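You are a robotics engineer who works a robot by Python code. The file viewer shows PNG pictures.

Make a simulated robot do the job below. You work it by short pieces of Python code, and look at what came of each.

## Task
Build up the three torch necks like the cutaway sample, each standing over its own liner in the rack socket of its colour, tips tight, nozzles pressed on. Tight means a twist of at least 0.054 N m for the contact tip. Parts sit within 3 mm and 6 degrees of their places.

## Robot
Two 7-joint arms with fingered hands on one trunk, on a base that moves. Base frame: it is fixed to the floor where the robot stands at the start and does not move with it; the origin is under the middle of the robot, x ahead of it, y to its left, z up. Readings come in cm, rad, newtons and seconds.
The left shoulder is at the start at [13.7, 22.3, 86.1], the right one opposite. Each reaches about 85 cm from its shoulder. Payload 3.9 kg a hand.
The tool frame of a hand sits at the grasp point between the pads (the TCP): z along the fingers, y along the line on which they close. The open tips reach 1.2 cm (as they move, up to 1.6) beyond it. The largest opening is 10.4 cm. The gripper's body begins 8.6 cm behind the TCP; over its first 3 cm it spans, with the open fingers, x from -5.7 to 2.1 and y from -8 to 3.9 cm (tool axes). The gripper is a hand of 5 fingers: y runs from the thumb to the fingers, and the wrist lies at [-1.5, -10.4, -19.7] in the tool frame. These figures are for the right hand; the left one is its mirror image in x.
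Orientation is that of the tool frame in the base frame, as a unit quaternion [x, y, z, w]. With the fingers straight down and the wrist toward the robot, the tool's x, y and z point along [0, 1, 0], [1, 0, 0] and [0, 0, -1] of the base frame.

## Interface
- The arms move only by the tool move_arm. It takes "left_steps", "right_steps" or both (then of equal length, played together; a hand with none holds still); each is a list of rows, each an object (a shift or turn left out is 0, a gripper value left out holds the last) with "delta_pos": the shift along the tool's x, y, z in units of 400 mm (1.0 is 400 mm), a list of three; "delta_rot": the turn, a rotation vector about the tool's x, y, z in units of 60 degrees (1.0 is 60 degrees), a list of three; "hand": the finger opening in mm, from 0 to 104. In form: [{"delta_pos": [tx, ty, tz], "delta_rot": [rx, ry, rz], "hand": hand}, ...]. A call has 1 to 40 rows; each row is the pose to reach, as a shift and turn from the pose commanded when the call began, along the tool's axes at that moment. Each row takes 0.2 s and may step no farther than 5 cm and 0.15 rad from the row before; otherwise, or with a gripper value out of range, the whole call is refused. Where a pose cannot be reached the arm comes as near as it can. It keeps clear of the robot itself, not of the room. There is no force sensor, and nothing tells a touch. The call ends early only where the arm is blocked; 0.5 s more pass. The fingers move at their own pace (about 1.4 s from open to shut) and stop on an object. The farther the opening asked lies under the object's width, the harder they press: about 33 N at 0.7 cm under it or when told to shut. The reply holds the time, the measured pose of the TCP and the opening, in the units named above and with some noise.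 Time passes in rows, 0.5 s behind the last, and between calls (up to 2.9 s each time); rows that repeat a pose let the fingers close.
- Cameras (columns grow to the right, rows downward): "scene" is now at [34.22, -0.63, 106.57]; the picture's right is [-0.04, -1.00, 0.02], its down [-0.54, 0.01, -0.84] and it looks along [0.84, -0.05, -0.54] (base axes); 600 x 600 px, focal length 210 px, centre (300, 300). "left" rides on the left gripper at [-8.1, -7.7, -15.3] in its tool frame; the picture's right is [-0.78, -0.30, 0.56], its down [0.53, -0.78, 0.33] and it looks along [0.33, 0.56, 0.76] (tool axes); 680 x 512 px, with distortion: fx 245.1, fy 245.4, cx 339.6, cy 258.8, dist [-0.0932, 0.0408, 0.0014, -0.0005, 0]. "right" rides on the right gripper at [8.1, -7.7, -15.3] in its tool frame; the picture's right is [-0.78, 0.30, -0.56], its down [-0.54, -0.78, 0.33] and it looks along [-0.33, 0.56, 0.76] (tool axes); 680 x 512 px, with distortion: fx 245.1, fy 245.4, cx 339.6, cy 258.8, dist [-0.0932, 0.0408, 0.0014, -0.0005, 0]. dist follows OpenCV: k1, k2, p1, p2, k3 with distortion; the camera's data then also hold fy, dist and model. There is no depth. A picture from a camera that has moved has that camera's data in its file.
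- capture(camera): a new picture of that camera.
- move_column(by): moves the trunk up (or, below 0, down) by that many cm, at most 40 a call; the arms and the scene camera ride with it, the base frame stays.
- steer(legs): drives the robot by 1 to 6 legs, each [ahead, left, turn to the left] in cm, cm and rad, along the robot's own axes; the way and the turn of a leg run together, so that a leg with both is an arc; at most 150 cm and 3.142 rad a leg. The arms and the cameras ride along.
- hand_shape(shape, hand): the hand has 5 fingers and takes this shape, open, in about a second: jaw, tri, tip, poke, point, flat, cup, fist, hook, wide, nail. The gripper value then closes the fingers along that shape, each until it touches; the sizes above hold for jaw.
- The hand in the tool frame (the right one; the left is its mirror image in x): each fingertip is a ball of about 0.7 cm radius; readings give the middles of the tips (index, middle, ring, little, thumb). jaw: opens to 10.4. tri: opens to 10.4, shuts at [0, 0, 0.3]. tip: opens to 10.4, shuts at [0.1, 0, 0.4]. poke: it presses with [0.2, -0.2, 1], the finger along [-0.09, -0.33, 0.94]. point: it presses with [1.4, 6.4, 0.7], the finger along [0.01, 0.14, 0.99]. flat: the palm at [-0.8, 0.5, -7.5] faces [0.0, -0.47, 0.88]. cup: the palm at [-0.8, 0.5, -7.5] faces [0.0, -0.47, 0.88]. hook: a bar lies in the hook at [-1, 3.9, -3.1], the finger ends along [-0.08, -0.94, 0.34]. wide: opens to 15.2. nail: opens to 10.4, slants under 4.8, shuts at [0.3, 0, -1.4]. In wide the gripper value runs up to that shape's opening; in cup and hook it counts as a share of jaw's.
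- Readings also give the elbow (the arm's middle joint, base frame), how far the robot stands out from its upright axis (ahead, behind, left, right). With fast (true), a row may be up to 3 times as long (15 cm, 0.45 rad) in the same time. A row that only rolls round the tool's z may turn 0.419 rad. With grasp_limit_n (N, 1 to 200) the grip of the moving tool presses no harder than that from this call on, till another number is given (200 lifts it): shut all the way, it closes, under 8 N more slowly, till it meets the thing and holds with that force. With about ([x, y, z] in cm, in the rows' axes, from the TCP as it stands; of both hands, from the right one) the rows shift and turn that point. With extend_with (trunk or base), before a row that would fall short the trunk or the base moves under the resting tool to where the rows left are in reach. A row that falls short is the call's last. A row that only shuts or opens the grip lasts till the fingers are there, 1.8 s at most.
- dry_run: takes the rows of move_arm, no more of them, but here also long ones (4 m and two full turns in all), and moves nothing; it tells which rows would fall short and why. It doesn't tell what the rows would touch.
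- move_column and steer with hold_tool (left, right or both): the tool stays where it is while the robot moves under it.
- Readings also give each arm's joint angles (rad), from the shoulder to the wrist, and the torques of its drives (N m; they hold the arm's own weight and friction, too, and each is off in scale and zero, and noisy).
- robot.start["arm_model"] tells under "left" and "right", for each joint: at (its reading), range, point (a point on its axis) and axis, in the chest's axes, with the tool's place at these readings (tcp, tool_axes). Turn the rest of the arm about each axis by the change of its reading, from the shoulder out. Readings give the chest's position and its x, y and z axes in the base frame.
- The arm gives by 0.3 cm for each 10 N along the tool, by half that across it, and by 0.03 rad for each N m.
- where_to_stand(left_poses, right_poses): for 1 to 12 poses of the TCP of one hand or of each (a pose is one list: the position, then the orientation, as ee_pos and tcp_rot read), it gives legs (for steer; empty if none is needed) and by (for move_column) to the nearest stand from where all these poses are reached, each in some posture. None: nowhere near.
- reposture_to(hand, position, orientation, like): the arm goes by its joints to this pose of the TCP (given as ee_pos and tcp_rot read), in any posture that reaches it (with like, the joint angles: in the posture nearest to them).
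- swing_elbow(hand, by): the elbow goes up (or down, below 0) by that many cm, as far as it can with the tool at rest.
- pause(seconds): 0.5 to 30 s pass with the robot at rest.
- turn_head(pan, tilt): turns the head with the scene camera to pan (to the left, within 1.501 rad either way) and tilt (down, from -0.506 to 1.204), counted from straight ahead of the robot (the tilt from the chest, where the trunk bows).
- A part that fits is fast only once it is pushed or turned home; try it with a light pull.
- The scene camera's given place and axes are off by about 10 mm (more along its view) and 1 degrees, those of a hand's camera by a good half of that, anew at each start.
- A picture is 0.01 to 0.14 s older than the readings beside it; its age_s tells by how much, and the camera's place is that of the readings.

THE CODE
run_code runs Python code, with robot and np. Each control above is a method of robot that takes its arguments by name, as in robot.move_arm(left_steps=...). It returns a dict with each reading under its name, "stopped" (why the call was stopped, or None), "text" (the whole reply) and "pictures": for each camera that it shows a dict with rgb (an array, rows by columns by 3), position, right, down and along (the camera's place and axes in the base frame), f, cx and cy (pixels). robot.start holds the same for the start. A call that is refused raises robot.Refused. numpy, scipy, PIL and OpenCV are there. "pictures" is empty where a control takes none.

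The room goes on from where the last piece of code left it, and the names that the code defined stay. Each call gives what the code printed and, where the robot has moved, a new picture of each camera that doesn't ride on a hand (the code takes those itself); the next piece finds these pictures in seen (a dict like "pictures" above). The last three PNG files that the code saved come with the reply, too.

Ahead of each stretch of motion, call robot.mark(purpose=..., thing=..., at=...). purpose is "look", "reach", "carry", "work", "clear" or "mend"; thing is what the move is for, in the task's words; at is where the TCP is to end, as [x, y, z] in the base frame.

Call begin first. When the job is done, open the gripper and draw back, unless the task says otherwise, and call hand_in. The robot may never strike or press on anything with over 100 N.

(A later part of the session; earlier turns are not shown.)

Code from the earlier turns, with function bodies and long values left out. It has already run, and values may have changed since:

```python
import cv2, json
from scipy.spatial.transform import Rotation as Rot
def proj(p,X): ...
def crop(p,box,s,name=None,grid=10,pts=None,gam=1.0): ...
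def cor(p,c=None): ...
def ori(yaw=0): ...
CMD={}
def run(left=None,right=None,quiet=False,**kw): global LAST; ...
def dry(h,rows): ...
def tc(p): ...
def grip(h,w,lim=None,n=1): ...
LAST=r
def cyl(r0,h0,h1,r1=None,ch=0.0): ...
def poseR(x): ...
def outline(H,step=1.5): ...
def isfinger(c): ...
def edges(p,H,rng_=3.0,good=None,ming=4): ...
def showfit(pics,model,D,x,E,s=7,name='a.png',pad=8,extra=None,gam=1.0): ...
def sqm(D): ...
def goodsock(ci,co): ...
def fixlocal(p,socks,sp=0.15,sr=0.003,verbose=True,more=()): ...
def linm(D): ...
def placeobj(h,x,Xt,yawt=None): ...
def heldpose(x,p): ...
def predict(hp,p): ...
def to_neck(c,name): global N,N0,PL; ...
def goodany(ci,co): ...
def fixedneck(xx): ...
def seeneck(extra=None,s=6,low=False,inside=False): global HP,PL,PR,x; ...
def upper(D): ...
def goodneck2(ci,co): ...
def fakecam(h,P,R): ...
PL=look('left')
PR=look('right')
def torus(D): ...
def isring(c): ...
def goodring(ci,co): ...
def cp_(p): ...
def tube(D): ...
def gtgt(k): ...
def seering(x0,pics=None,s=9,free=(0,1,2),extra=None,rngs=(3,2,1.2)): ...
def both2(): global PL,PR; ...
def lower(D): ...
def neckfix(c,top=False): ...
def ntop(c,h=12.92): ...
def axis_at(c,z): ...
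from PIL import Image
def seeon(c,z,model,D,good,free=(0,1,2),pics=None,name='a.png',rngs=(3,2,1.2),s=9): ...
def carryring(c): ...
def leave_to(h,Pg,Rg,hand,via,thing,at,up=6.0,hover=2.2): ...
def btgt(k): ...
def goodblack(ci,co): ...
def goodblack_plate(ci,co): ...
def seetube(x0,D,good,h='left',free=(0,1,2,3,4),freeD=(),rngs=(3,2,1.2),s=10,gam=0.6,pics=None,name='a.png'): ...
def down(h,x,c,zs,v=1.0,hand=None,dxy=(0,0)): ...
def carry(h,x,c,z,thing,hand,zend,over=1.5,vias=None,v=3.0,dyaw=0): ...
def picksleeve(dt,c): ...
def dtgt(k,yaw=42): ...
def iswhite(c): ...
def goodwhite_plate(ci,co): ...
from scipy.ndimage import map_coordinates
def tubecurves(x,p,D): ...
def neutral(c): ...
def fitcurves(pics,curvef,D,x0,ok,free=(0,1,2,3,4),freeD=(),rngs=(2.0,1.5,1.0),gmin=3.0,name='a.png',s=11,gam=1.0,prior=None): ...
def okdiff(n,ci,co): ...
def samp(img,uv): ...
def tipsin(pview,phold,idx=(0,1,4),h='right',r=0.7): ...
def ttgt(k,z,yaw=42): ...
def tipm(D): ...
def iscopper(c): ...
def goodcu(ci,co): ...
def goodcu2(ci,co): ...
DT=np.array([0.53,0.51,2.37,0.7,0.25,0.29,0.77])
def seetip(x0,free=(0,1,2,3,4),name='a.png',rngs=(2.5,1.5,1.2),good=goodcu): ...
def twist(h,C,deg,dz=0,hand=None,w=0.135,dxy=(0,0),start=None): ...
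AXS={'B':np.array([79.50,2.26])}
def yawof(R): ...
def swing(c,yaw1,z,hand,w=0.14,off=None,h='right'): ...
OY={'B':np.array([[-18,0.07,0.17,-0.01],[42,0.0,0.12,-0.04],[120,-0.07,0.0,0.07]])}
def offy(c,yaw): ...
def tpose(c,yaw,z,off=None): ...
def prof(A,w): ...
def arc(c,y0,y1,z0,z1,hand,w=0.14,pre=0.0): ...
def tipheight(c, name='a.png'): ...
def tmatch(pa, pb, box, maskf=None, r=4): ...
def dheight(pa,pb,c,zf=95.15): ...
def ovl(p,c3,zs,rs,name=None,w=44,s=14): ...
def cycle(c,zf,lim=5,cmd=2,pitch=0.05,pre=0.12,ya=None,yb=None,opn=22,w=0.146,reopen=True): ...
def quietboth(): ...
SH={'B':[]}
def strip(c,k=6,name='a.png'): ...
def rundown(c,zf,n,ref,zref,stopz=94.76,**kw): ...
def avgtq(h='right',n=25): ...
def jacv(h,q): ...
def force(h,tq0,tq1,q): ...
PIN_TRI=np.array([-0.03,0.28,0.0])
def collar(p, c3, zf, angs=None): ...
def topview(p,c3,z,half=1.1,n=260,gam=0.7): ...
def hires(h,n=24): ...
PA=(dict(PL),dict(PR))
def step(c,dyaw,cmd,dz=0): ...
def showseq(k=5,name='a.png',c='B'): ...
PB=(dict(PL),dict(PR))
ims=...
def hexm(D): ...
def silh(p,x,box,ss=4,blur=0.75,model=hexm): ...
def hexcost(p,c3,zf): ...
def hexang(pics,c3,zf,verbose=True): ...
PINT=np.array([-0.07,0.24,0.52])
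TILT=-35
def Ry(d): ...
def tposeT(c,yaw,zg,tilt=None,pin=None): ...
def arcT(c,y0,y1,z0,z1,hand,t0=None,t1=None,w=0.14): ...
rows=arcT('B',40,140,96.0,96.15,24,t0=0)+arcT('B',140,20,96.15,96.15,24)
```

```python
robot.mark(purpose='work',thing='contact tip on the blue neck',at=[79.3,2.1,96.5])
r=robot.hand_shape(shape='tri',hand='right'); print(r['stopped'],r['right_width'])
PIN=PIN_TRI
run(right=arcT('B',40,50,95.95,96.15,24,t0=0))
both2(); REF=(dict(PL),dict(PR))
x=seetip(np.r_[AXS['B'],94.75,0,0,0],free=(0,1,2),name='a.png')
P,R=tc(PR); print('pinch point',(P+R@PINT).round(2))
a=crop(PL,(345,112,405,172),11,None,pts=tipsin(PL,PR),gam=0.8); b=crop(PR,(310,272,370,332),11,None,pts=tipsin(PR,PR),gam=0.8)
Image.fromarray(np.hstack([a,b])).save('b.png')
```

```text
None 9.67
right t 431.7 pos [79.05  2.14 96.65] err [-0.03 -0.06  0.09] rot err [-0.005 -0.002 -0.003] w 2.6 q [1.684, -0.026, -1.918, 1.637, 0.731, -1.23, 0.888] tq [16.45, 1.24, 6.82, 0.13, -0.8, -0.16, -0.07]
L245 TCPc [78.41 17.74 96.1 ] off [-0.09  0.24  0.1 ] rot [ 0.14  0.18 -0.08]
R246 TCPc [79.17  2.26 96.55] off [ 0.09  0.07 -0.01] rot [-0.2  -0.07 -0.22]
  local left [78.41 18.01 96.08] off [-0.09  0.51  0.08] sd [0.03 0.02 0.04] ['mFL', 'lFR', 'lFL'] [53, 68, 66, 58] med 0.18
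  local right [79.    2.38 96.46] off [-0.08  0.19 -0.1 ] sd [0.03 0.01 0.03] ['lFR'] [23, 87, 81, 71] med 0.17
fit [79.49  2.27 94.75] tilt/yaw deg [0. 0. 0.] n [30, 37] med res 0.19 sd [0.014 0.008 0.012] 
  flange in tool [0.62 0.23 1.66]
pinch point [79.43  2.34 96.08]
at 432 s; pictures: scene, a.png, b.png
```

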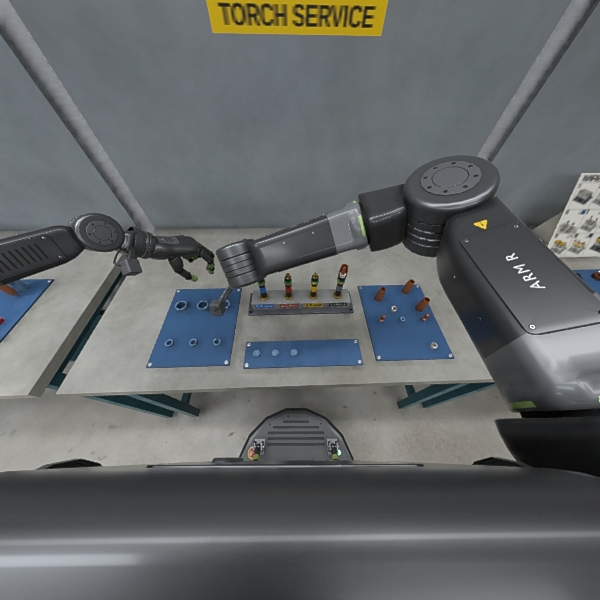

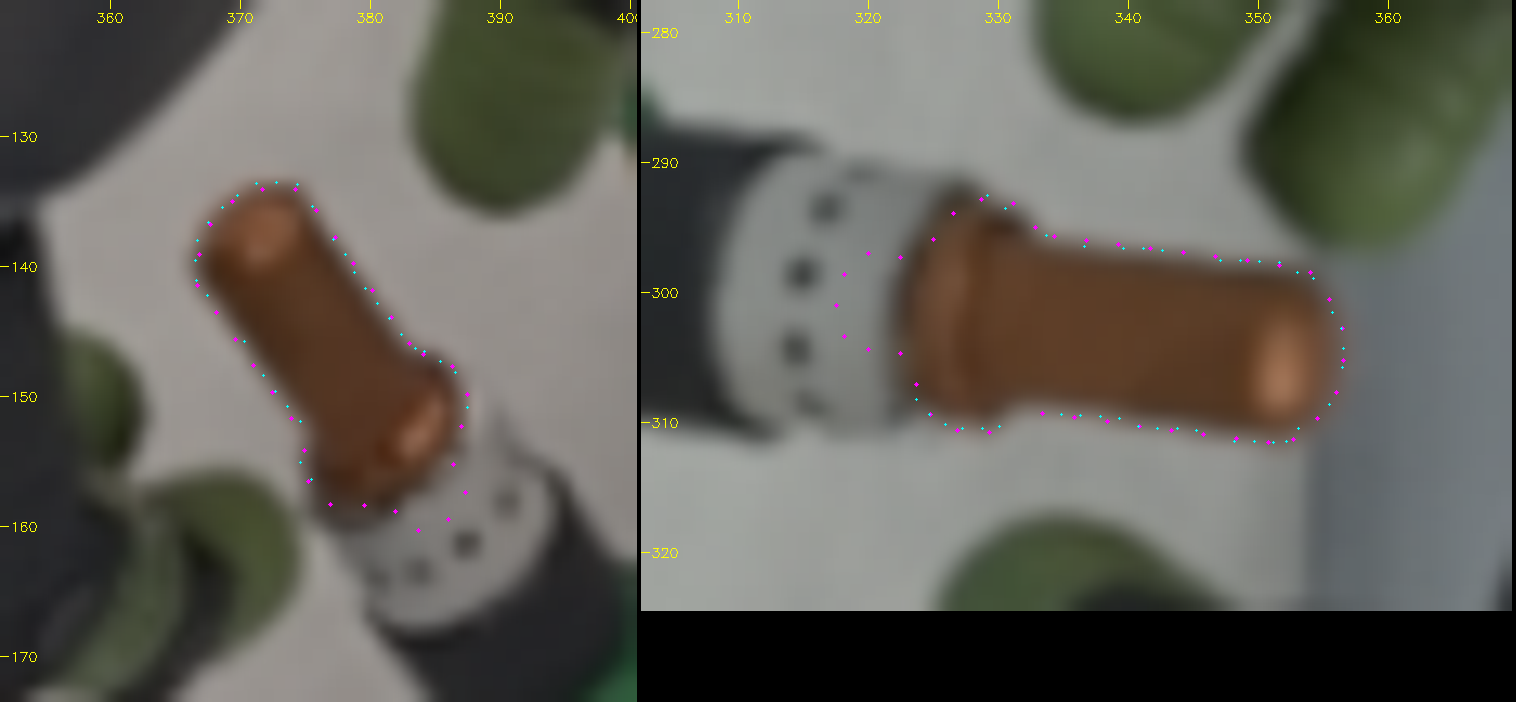

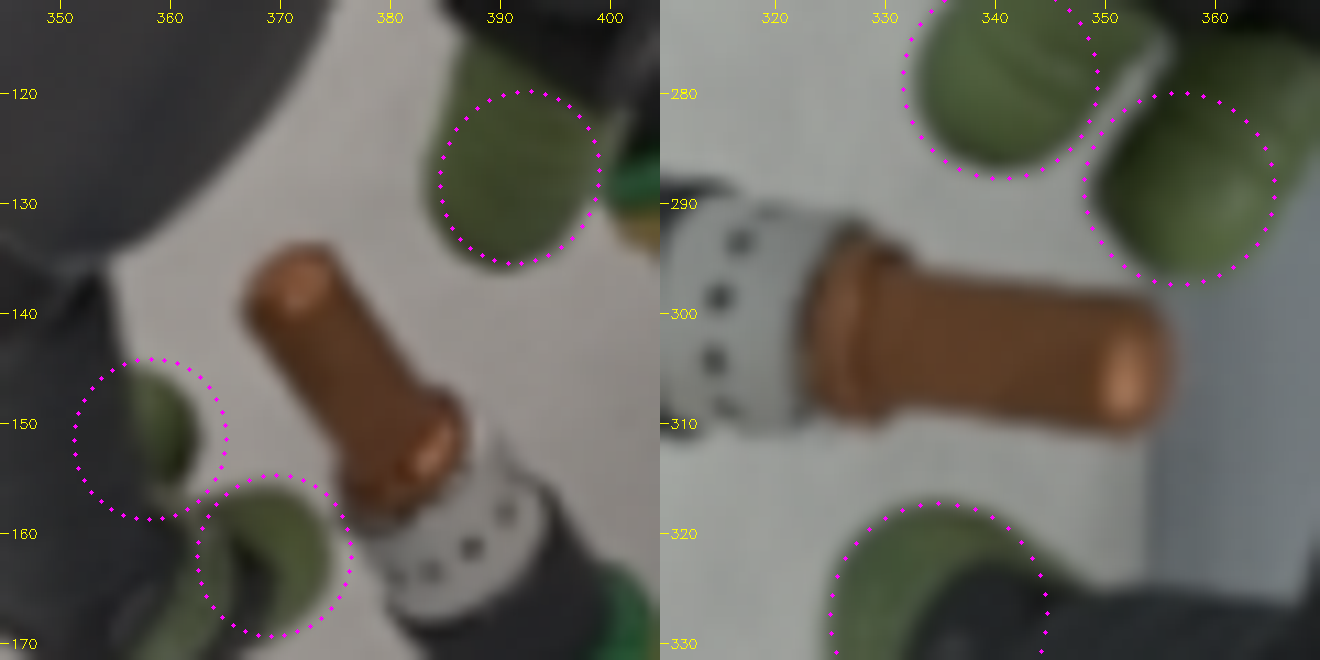

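```python
OYU={'B':OY['B'].copy()}
OY['B']=np.array([[50,-0.06,0.18,-0.08],[140,-0.07,0.03,0.0]])
run(right=arcT('B',50,140,96.15,96.15,24))
both2()
x=seetip(np.r_[AXS['B'],94.75,0,0,0],free=(0,1,2),name='a.png')
P,R=tc(PR); print('pinch point',(P+R@PINT).round(2))
a=crop(PL,(345,112,405,172),11,None,pts=tipsin(PL,PR),gam=0.8); b=crop(PR,(310,272,370,332),11,None,pts=tipsin(PR,PR),gam=0.8)
Image.fromarray(np.hstack([a,b])).save('b.png')
```

```text
right t 435.0 pos [79.44  1.83 96.51] err [-0.09  0.03 -0.03] rot err [-0.002  0.006  0.005] w 2.27 q [1.943, -0.01, -2.532, 1.274, 0.438, 0.754, 0.405] tq [18.62, 2.4, 4.05, -2.52, 0.47, 0.39, -0.06]
L247 TCPc [78.41 17.75 96.13] off [-0.09  0.25  0.13] rot [ 0.15  0.14 -0.07]
R248 TCPc [79.4   1.84 96.44] off [-0.12  0.04 -0.1 ] rot [-0.22  0.22  0.39]
  local left [78.41 18.01 96.16] off [-0.09  0.51  0.16] sd [0.03 0.02 0.04] ['mFL', 'lFR', 'lFL'] [47, 54, 47, 39] med 0.21
  local right [79.43  1.7  96.38] off [-0.1  -0.1  -0.16] sd [0.02 0.02 0.03] ['mFL', 'mNL', 'lFR', 'lNR'] [57, 85] med 0.18
fit [79.49  2.28 94.78] tilt/yaw deg [0. 0. 0.] n [5, 37] med res 0.16 sd [0.006 0.016 0.01 ] 
  flange in tool [0.51 0.32 1.59]
pinch point [79.47  2.13 95.99]
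at 435 s; pictures: scene, a.png, b.png
```

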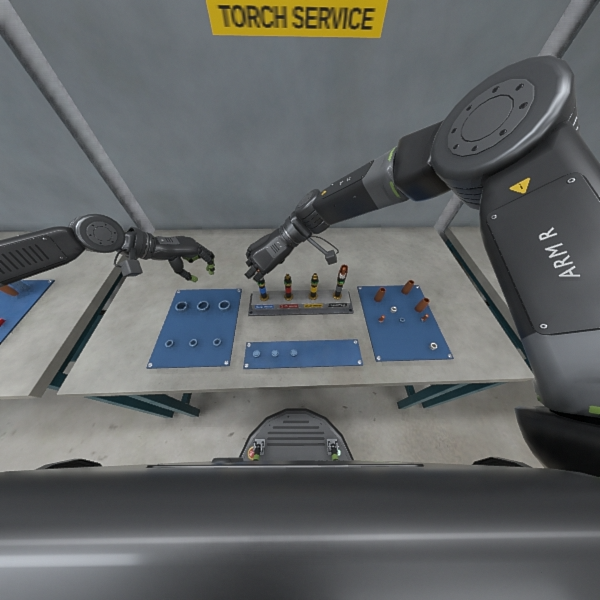

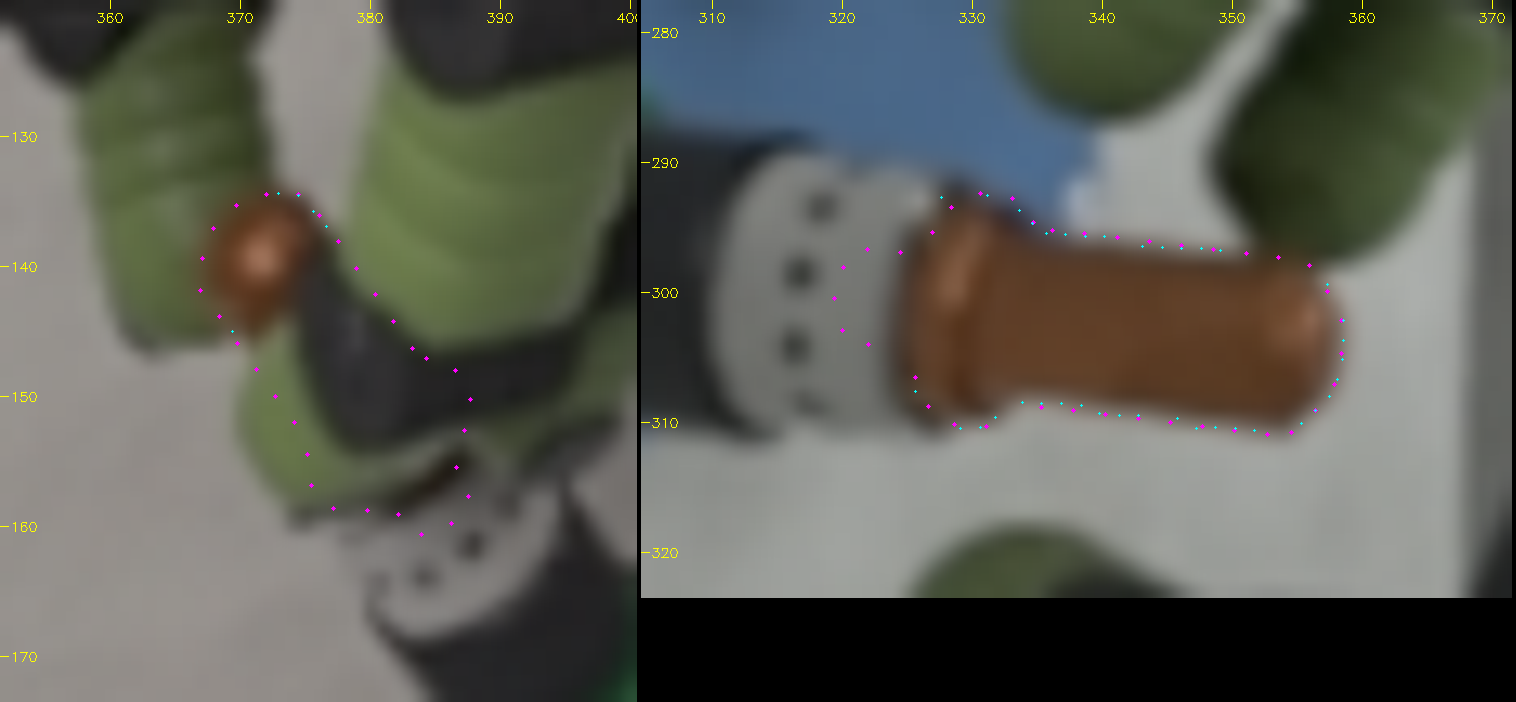

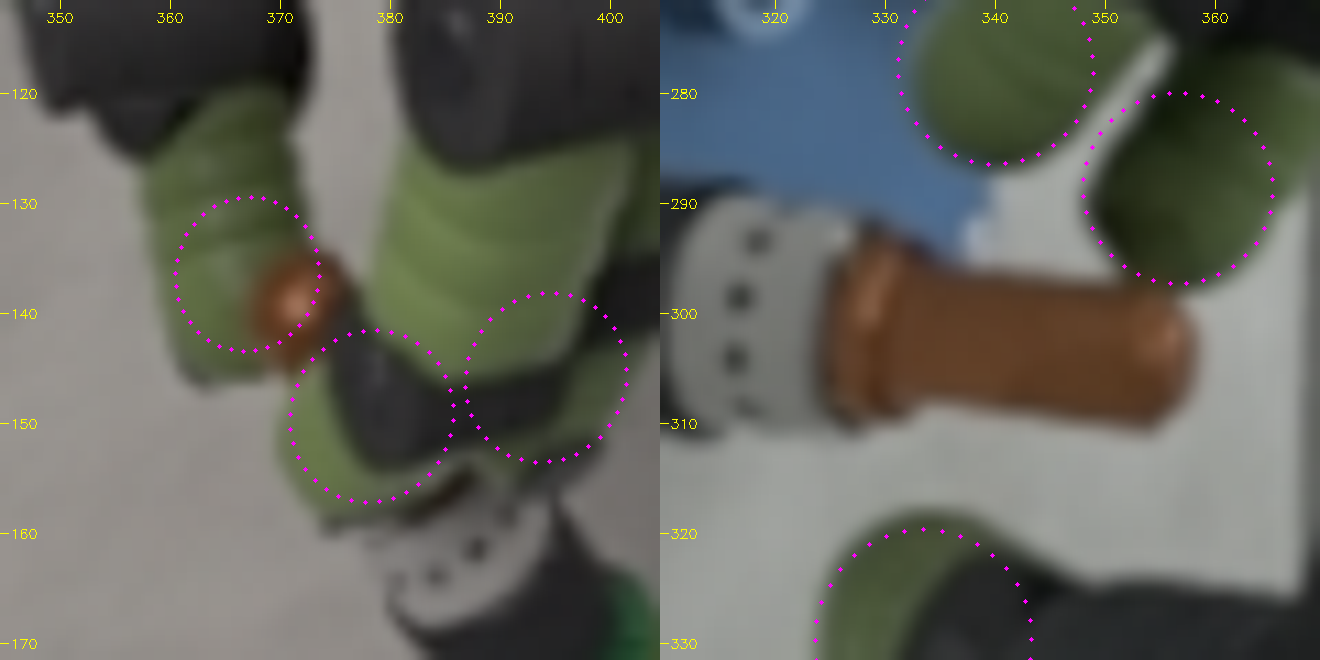

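```python
OY['B']=np.array([[50,-0.06,0.18,-0.08],[140,-0.08,-0.05,-0.15]])
run(right=[tposeT('B',140,96.15)+(20,),tposeT('B',140,96.15)+(0,)],grasp_limit_n=14)
print(LAST['right_fingertips'])
both2(); SEQ=[(dict(PL),dict(PR),LAST['right_fingertips'],140)]
a=crop(PL,(345,112,405,172),11,None,gam=0.8); b=crop(PR,(310,272,370,332),11,None,gam=0.8)
Image.fromarray(np.hstack([a,b])).save('b.png')
```

```text
right t 436.7 pos [79.53  1.89 96.69] err [-0.01  0.01  0.  ] rot err [-0.004  0.006  0.004] w 0.38 q [1.932, 0.005, -2.499, 1.272, 0.384, 0.745, 0.443] tq [18.26, 1.55, 4.39, -2.95, 0.53, 0.17, -0.05]
[[0.88, 0.9, 0.4], [-0.93, 0.8, 0.4], [-2.59, -0.71, -6.01], [-3.63, -0.75, -6.62], [0.03, -0.85, 0.24]]
L249 TCPc [78.41 17.77 96.12] off [-0.09  0.27  0.12] rot [ 0.11  0.16 -0.05]
R250 TCPc [79.5   1.98 96.65] off [-0.03  0.09 -0.03] rot [-0.18  0.3   0.15]
  local left [78.41 18.03 96.11] off [-0.09  0.53  0.11] sd [0.03 0.02 0.04] ['mFL', 'lFR', 'lFL'] [48, 58, 54, 48] med 0.19
  local right [79.48  1.84 96.49] off [-0.05 -0.05 -0.19] sd [0.01 0.02 0.03] ['mFL', 'mNL', 'lFR', 'lNR'] [72, 88] med 0.23
at 437 s; pictures: scene, b.png
```

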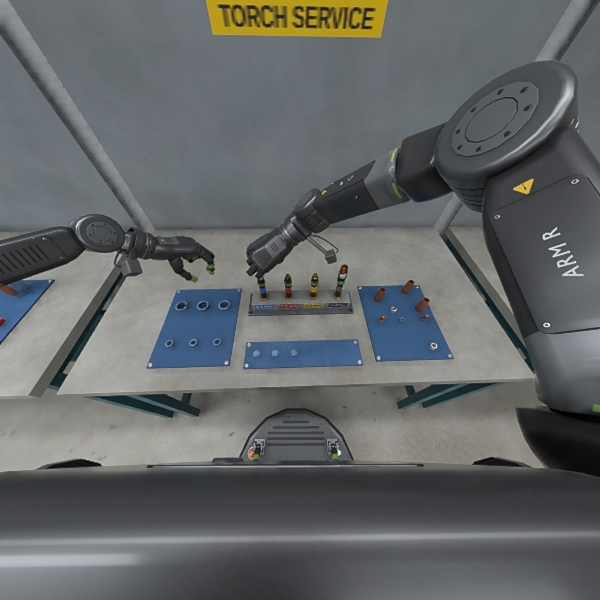

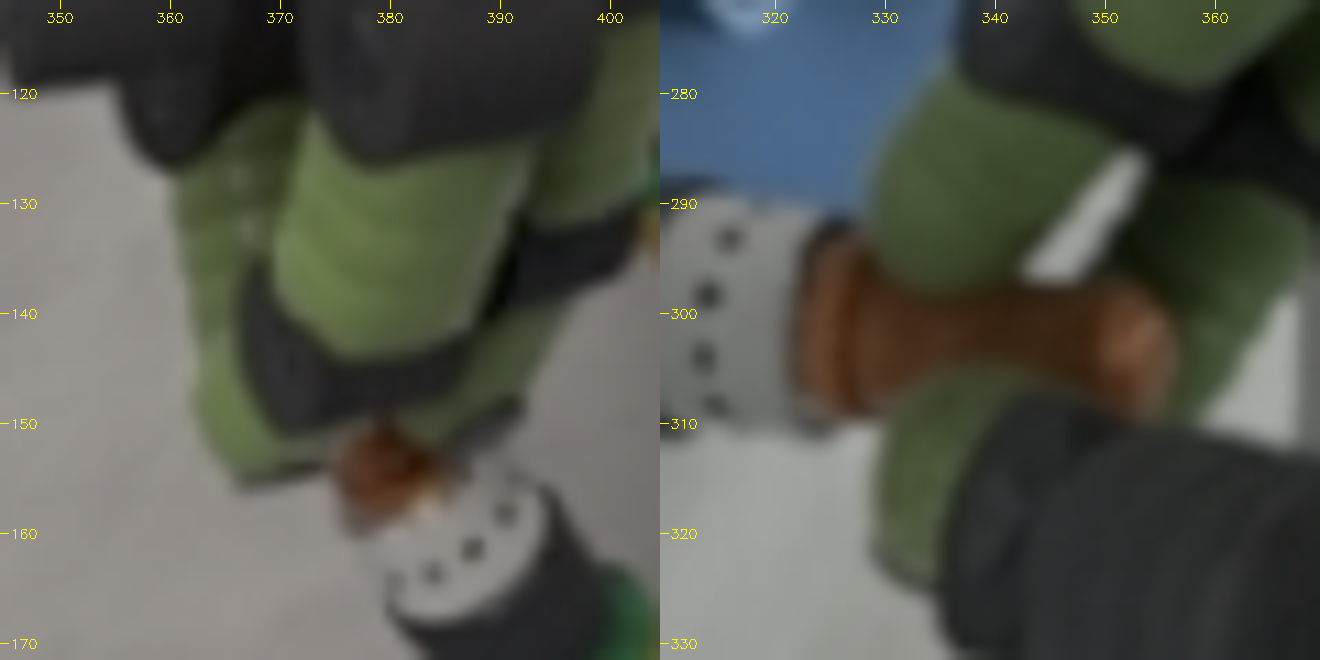

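```python
def stepT(c,y1,cmd=0,zg=96.15,dz=-0.01,w=0.12):
    P0,R0=CMD['right'][:2]; y0=yawof(R0)
    run(right=arcT(c,y0,y1,zg,zg+dz,cmd,w=w),quiet=True); quietboth(); f=LAST['right_fingertips']
    SEQ.append((dict(PL),dict(PR),f,y1)); print(round(y1),'w',LAST['right_width'],f[0],f[1],f[4],'tq',LAST['right_joint torques'],'pos',LAST['right_ee_pos'],'q',LAST['right_joint angles'],LAST['stopped'])
def showseq(k=4,name='a.png',c='B'):
    ims=[]
    for pl,pr,f,yw in SEQ[-k:]:
        ul=proj(cor(pl),np.array([np.r_[AXS[c],95.5]]))[0].round().astype(int)
        ims.append(np.vstack([crop(pl,(ul[0]-26,ul[1]-22,ul[0]+26,ul[1]+22),9,None,gam=0.7),crop(pr,(310,280,362,324),9,None,gam=0.7)]))
    Image.fromarray(np.hstack(ims)).save(name)
stepT('B',95); showseq()
```

```text
95 w 0.34 [0.84, 0.64, 0.33] [-0.95, 0.78, 0.39] [-0.08, -0.93, 0.2] tq [17.36, 3.05, 6.2, -2.2, -0.52, -0.48, -0.1] pos [79.11, 1.92, 96.71] q [1.955, 0.101, -2.288, 1.71, 0.578, -0.258, 0.712] None
at 439 s; pictures: scene, a.png
```

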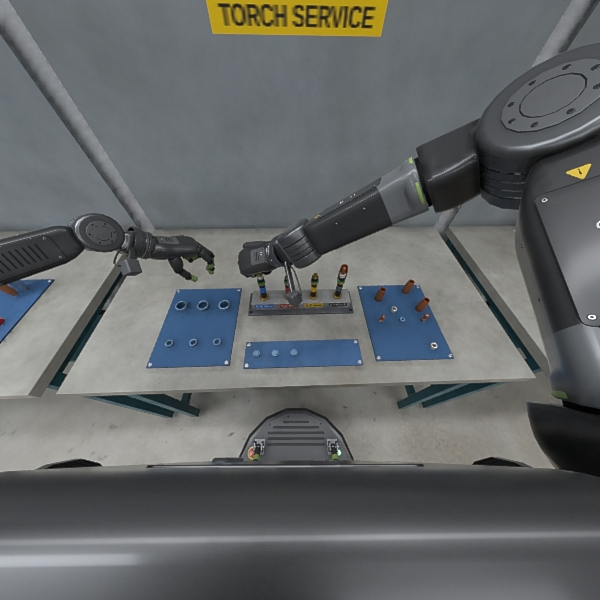

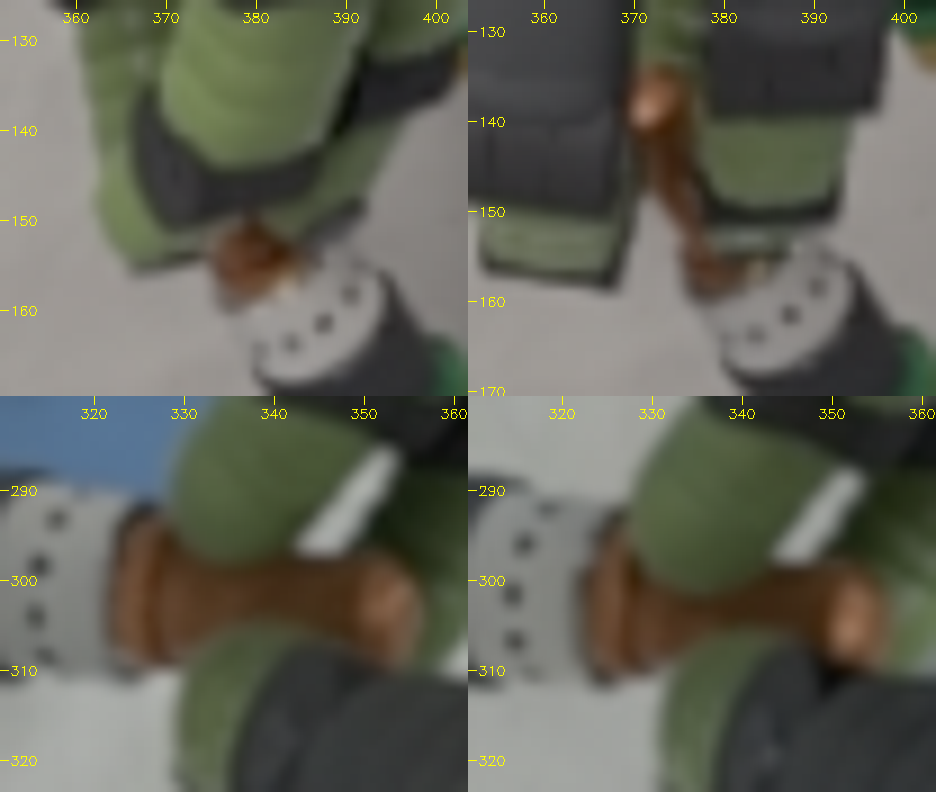

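```python
stepT('B',50); showseq()
grip('right',24)
both2()
def cmp(prs,name='b.png',c='B'):
    ims=[]
    for pl,pr in prs:
        ul=proj(cor(pl),np.array([np.r_[AXS[c],94.8]]))[0].round().astype(int); ur=proj(cor(pr),np.array([np.r_[AXS[c],94.8]]))[0].round().astype(int)
        ims.append(np.vstack([crop(pl,(ul[0]-15,ul[1]-14,ul[0]+15,ul[1]+14),16,None,gam=0.7),crop(pr,(ur[0]-15,ur[1]-14,ur[0]+15,ur[1]+14),16,None,gam=0.7)]))
    Image.fromarray(np.hstack(ims)).save(name)
CM=[REF,(dict(PL),dict(PR))]; cmp(CM)
```

```text
50 w 0.28 [0.81, 0.31, 0.19] [-0.83, 0.86, 0.36] [0.34, -0.61, 0.18] tq [15.15, 0.82, 5.61, -0.08, -0.62, -0.25, -0.06] pos [79.19, 2.13, 96.78] q [1.698, -0.03, -1.941, 1.635, 0.744, -1.204, 0.904] None
right t 442.8 pos [79.09  2.08 96.67] err [-0.04 -0.04  0.06] rot err [0.    0.004 0.002] w 2.34 q [1.696, -0.028, -1.943, 1.637, 0.74, -1.203, 0.906] tq [16.56, 1.03, 6.53, 0.04, -0.89, -0.18, -0.03]
  tips [0.84, 1.9, 0.3] [-0.8, 1.92, 0.45] [-0.04, -2.05, 0.29]
L255 TCPc [78.6  17.77 96.06] off [0.1  0.27 0.06] rot [0.24 0.17 0.05]
R256 TCPc [79.26  2.24 96.66] off [0.13 0.11 0.05] rot [0.12 0.11 0.06]
  local left [78.39 18.02 96.11] off [-0.11  0.52  0.11] sd [0.03 0.02 0.04] ['mFL', 'lFR', 'lFL'] [58, 63, 66, 52] med 0.19
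  local right [78.93  2.36 96.47] off [-0.2   0.24 -0.14] sd [0.03 0.01 0.03] ['lFR'] [27, 82, 88, 81] med 0.18
at 443 s; pictures: scene, a.png, b.png
```

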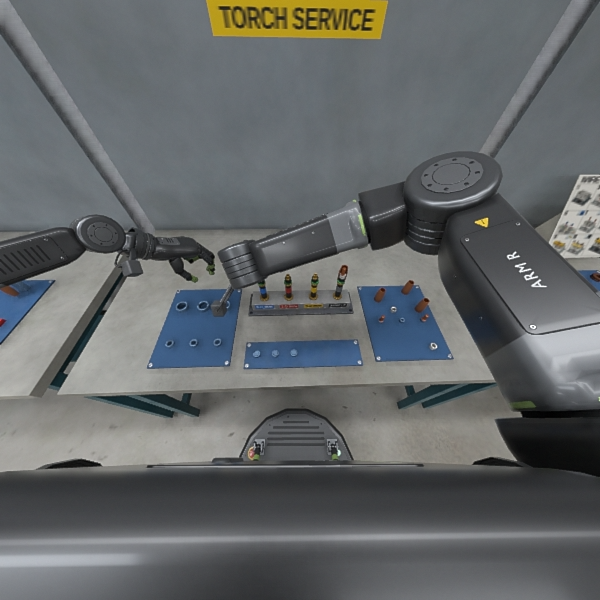

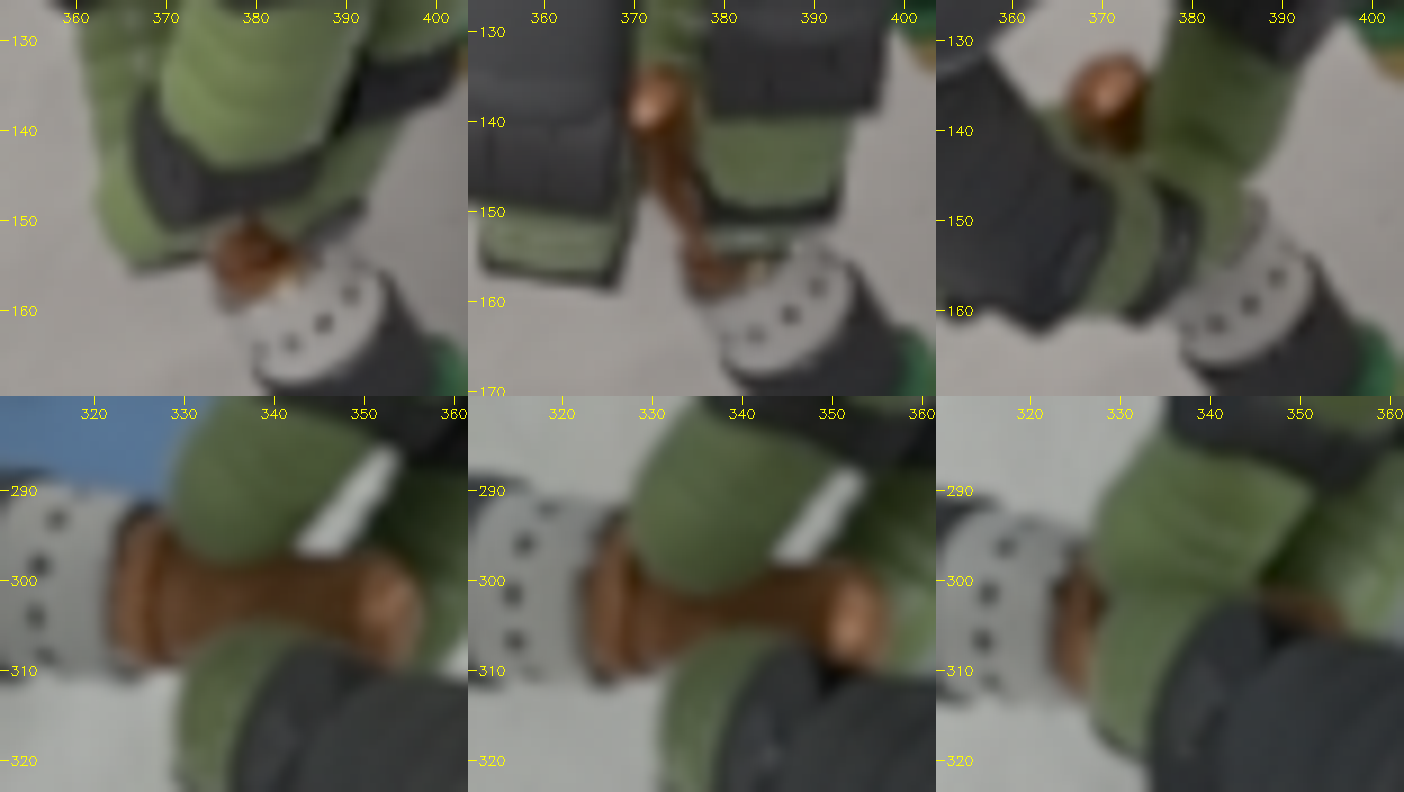

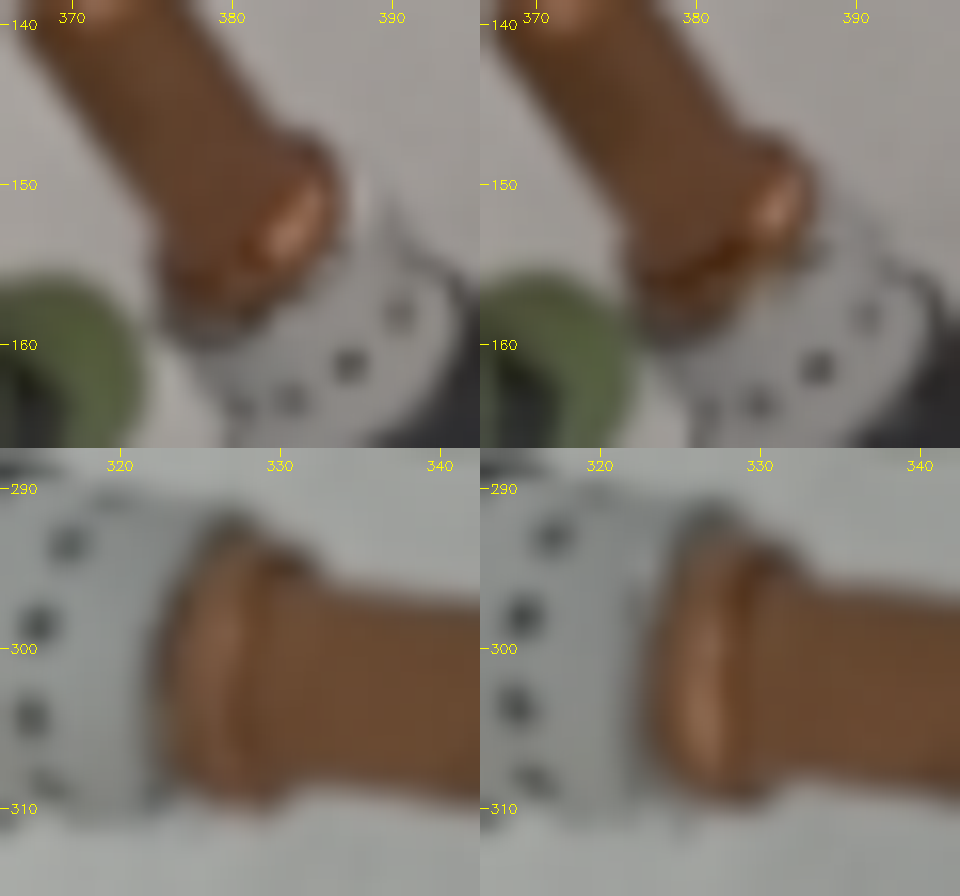

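```python
def cycleT(c,ya,yb,cmd,lim,zg=96.15,w=0.14):
    P0,R0=CMD['right'][:2]; y0=yawof(R0)
    rows=(arcT(c,y0,ya,zg,zg,24,w=0.146) if abs(y0-ya)>1 else [])+[tposeT(c,ya,zg)+(cmd,)]+arcT(c,ya,yb,zg,zg-0.03,cmd,w=w)
    run(right=rows,grasp_limit_n=lim,quiet=True); f=LAST['right_fingertips']; print('end of stroke',LAST['right_width'],f[0],f[1],f[4],LAST['stopped'])
    quietboth(); SEQ.append((dict(PL),dict(PR),f,yb))
    run(right=[rows[-1][:2]+(24,)],quiet=True); quietboth(); CM.append((dict(PL),dict(PR))); print('t',LAST['time_s'],'q',LAST['right_joint angles'])
OY['B'][0]=[50,-0.1,0.2,-0.1]
cycleT('B',140,50,2,6)
showseq(3); cmp(CM[-3:])
```

```text
end of stroke 0.22 [0.8, 0.61, 0.35] [-0.9, 1.01, 0.41] [-0.01, -0.93, 0.36] None
t 451.6 q [1.689, -0.024, -1.93, 1.641, 0.731, -1.215, 0.899]
at 452 s; pictures: scene, a.png, b.png
```

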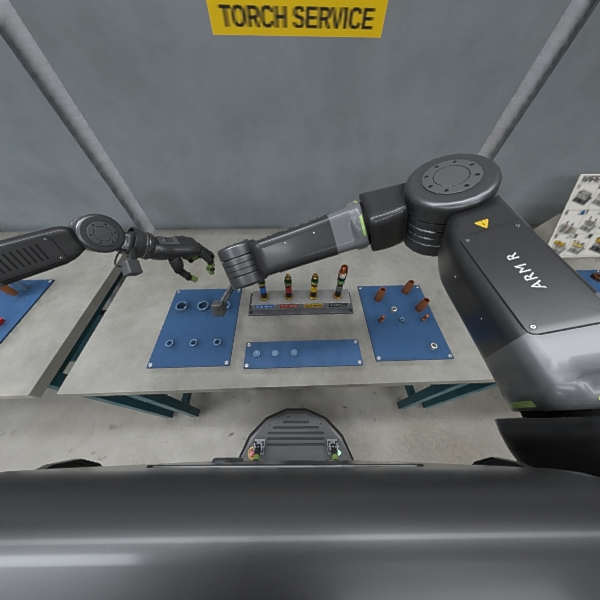

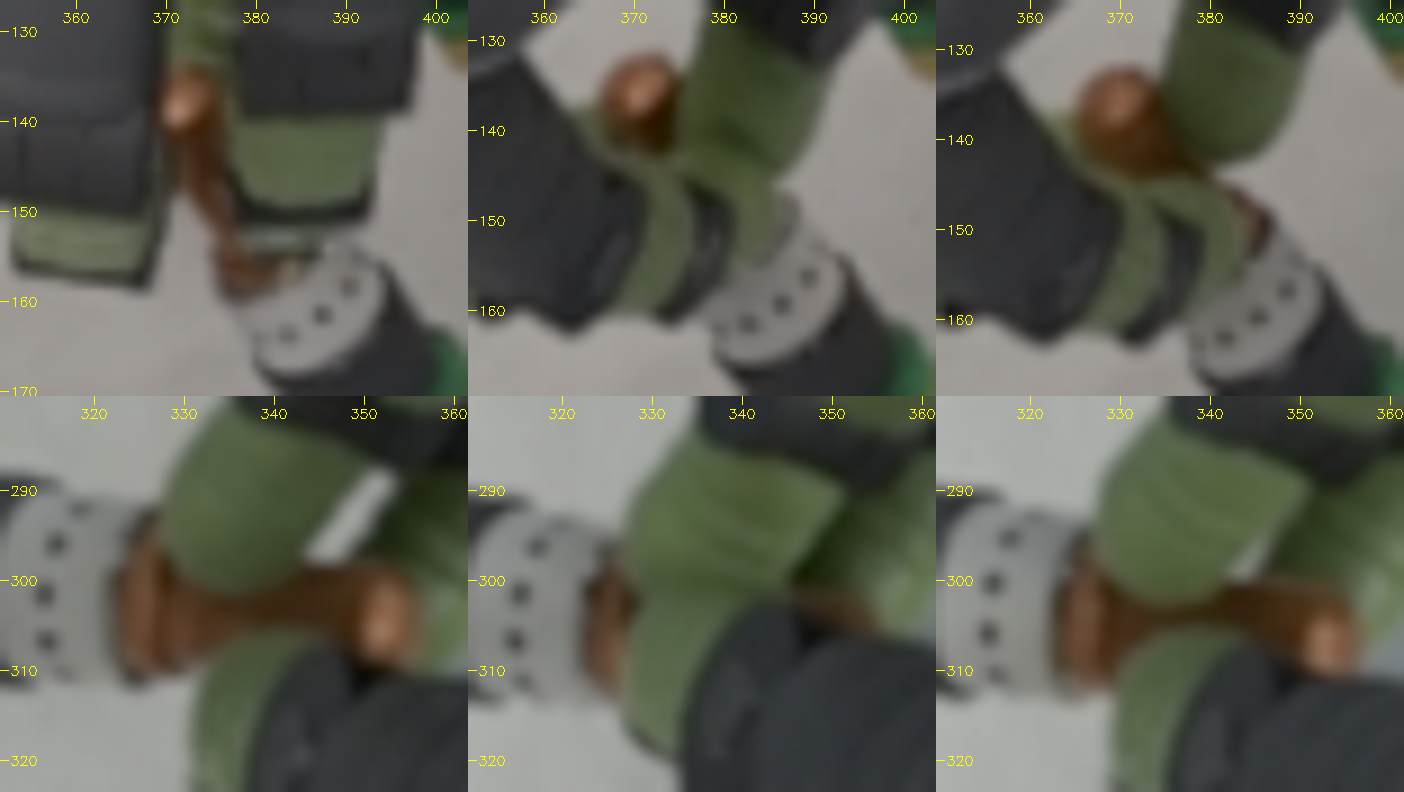

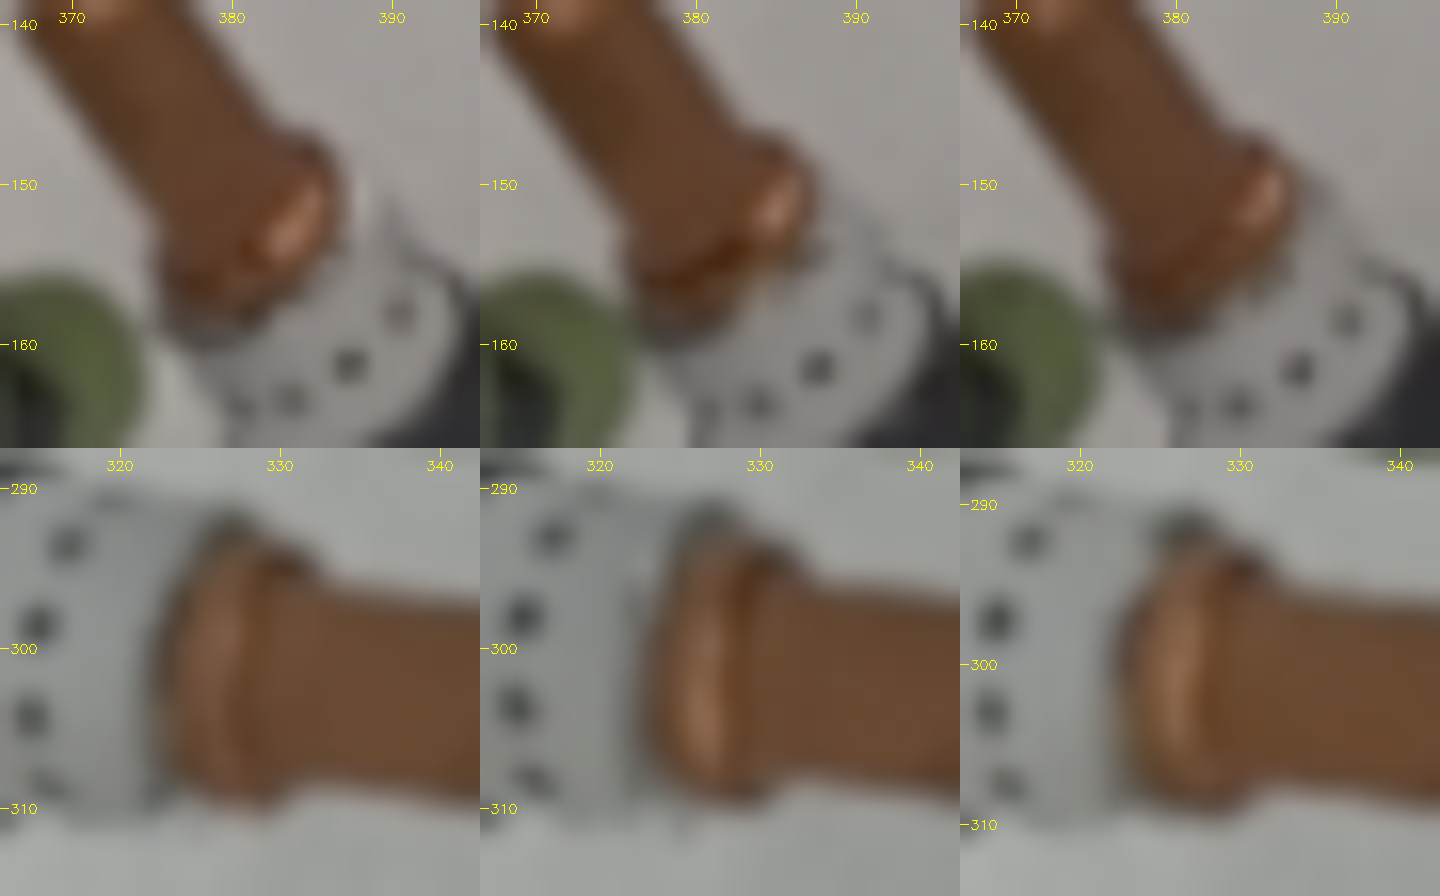

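```python
def dh_side(pa,pb,c,zf=94.75,verbose=True):
    q=cor(pa); A=np.r_[AXS[c],0]
    ut=proj(q,np.array([A+(0,0,zf+2.2)]))[0]; ud=proj(q,np.array([A+(0,0,93.6)]))[0]
    up=proj(q,np.array([A+(0,0,97.3)]))[0]-proj(q,np.array([A+(0,0,96.3)]))[0]
    upd=proj(q,np.array([A+(0,0,94.1)]))[0]-proj(q,np.array([A+(0,0,93.1)]))[0]
    dt=tmatch(pa,pb,(ut[0]-5,ut[1]-3,ut[0]+7,ut[1]+9)); dd=tmatch(pa,pb,(ud[0]-9,ud[1]-10,ud[0]+4,ud[1]+10))
    dz=dt@up/(up@up)-dd@upd/(upd@upd)
    if verbose: print('tip',dt.round(2),'neck',dd.round(2),'dz',round(dz,3))
    return dz
for i in (1,2): dh_side(CM[0][1],CM[i][1],'B'); dheight(CM[0][0],CM[i][0],'B',94.75)
Image.fromarray(np.clip(PR['rgb']*1.3,0,255).astype(np.uint8)).resize((1020,768)).save('c.png')
```

```text
tip [ 0.26 -0.4 ] neck [ 0.38 -0.38] dz -0.014
tip [0.24 0.34] neck [0.28 0.09] dz -0.02 side 0.019
tip [-0.   -0.92] neck [-0.08 -0.97] dz 0.01
tip [0.53 0.32] neck [0.39 0.16] dz -0.023 side -0.003
at 452 s; pictures: c.png
```

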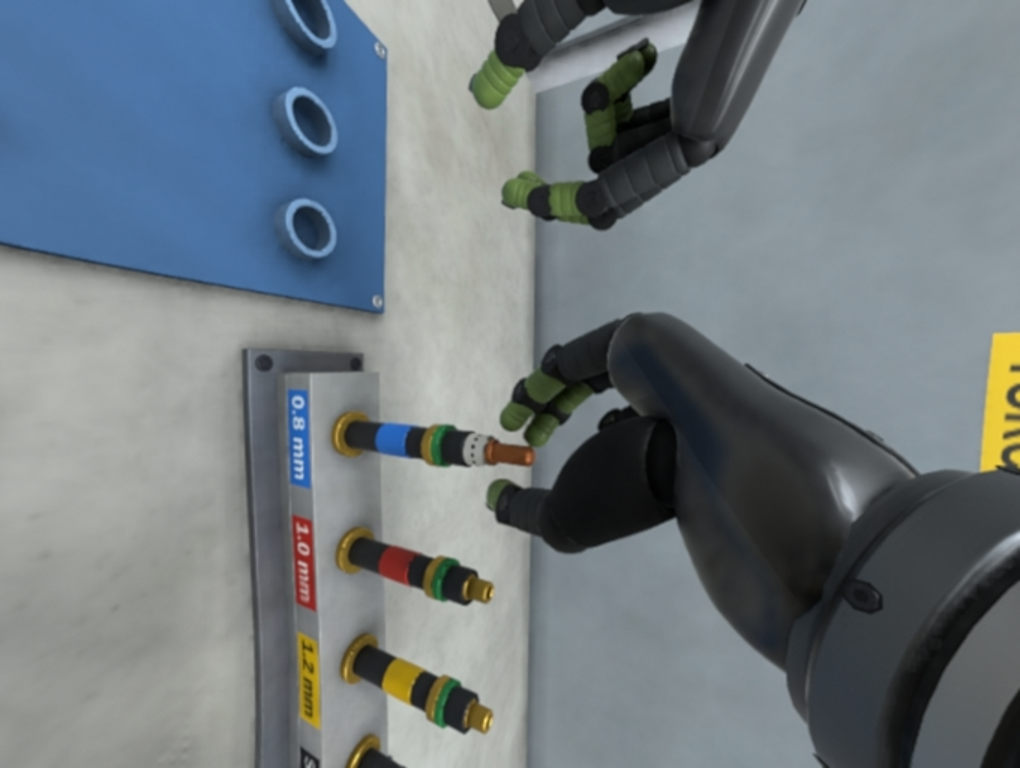

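```python
def axial(p,c,show=False):
    q=cor(p); A=np.r_[AXS[c],0]; cam=q['position']; d=(cam-A)[:2]; d=np.r_[d/np.linalg.norm(d),0]; s=np.array([-d[1],d[0],0])
    def edge(z0,r,ch,sign,half=0.3,lat=0.25,rr=None):
        zs=np.arange(z0-half,z0+half,0.005); out=[]
        for l in np.linspace(-lat,lat,9):
            R_=rr or abs(r); rad=np.sign(r)*np.sqrt(max(R_**2-l*l,0))
            uv=proj(q,A+l*s+rad*d+np.outer(zs,(0,0,1.)))
            I=np.stack([map_coordinates(p['rgb'][...,k],[uv[:,1],uv[:,0]],order=3) for k in range(3)],-1)
            out.append(I[:,ch] if ch<3 else I.mean(1))
        f=np.mean(out,0); a,b=f[:12].mean(),f[-12:].mean(); g=sign*(f-(a+b)/2); k=np.where((g[:-1]<0)&(g[1:]>=0))[0]
        return zs[k[len(k)//2]] if len(k) else np.nan
    return np.array([edge(97.15,-0.35,2,1,lat=0.2),edge(93.5,0.85,3,1,lat=0.4),edge(92.1,0.97,1,-1,half=0.25,lat=0.4)])
for pl,pr in CM:
    a=axial(pr,'B'); b=axial(pl,'B'); print(a.round(3),round(a[0]-a[1],3),'|',b.round(3),round(b[0]-b[1],3))
print('strokes')
for pl,pr,z in SH['B']+[PA+(0,),PB+(0,)]:
    b=axial(pl,'B'); print(b.round(3),round(b[0]-b[1],3))
```

```text
[97.085 93.495 92.085] 3.59 | [97.11  93.51  92.075] 3.6
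[97.075 93.49  92.065] 3.585 | [97.105 93.51  92.1  ] 3.595
[97.095 93.495 92.085] 3.6 | [97.11  93.51  92.105] 3.6
strokes
[   nan 93.465 92.055] nan
[   nan 93.46  92.045] nan
[97.405 93.46  92.04 ] 3.945
[97.39  93.465 92.05 ] 3.925
[97.395 93.465 92.04 ] 3.93
[97.295 93.465 92.045] 3.83
[97.225 93.465 92.045] 3.76
[97.21 93.46 92.03] 3.75
[97.12  93.475 92.06 ] 3.645
[97.115 93.495 92.065] 3.62
[97.115 93.495 92.065] 3.62
[97.105 93.505 92.055] 3.6
at 452 s; pictures: none, as the robot has not moved
```

```python
OY['B']=np.array([[50,-0.1,0.2,-0.1],[95,-0.08,0.1,-0.1],[140,-0.08,-0.05,-0.15]])
run(right=arcT('B',50,95,96.15,96.1,24,w=0.146)+[tposeT('B',95,96.1)+(0,)],grasp_limit_n=18)
f=LAST['right_fingertips']; print(f[0],f[1],f[4]); quietboth(); SEQ=[(dict(PL),dict(PR),f,95)]
stepT('B',50,zg=96.1,w=0.1); showseq()
grip('right',24); quietboth(); CM.append((dict(PL),dict(PR)))
a=axial(PR,'B'); b=axial(PL,'B'); print(a.round(3),round(a[0]-a[1],3),'|',b.round(3),round(b[0]-b[1],3))
cmp(CM[-3:])
```

```text
right t 454.9 pos [79.16  1.85 96.64] err [-0.09 -0.04  0.05] rot err [-0.004 -0.004 -0.002] w 0.41 q [1.801, 0.202, -2.098, 1.705, 0.853, -0.393, 0.255] tq [16.23, 0.64, 6.68, -0.71, -0.3, 0.39, -0.06]
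[0.91, 1.02, 0.4] [-0.82, 0.9, 0.34] [0.0, -0.89, 0.33]
50 w 0.26 [0.93, 0.86, 0.29] [-0.83, 0.83, 0.36] [-0.17, -0.83, 0.35] tq [16.06, 1.84, 6.14, -0.1, -1.07, -0.44, -0.1] pos [79.18, 2.12, 96.61] q [1.667, -0.019, -1.909, 1.635, 0.717, -1.229, 0.88] None
right t 459.1 pos [79.18  2.13 96.6 ] err [0.01 0.03 0.02] rot err [-0.001 -0.001  0.   ] w 2.32 q [1.665, -0.021, -1.909, 1.634, 0.719, -1.23, 0.878] tq [16.13, 0.54, 6.59, 0.29, -0.88, -0.16, -0.03]
  tips [0.96, 1.94, 0.42] [-0.83, 1.88, 0.4] [0.0, -1.96, 0.33]
[97.075 93.48  92.075] 3.595 | [97.11  93.515 92.055] 3.595
at 459 s; pictures: scene, a.png, b.png
```

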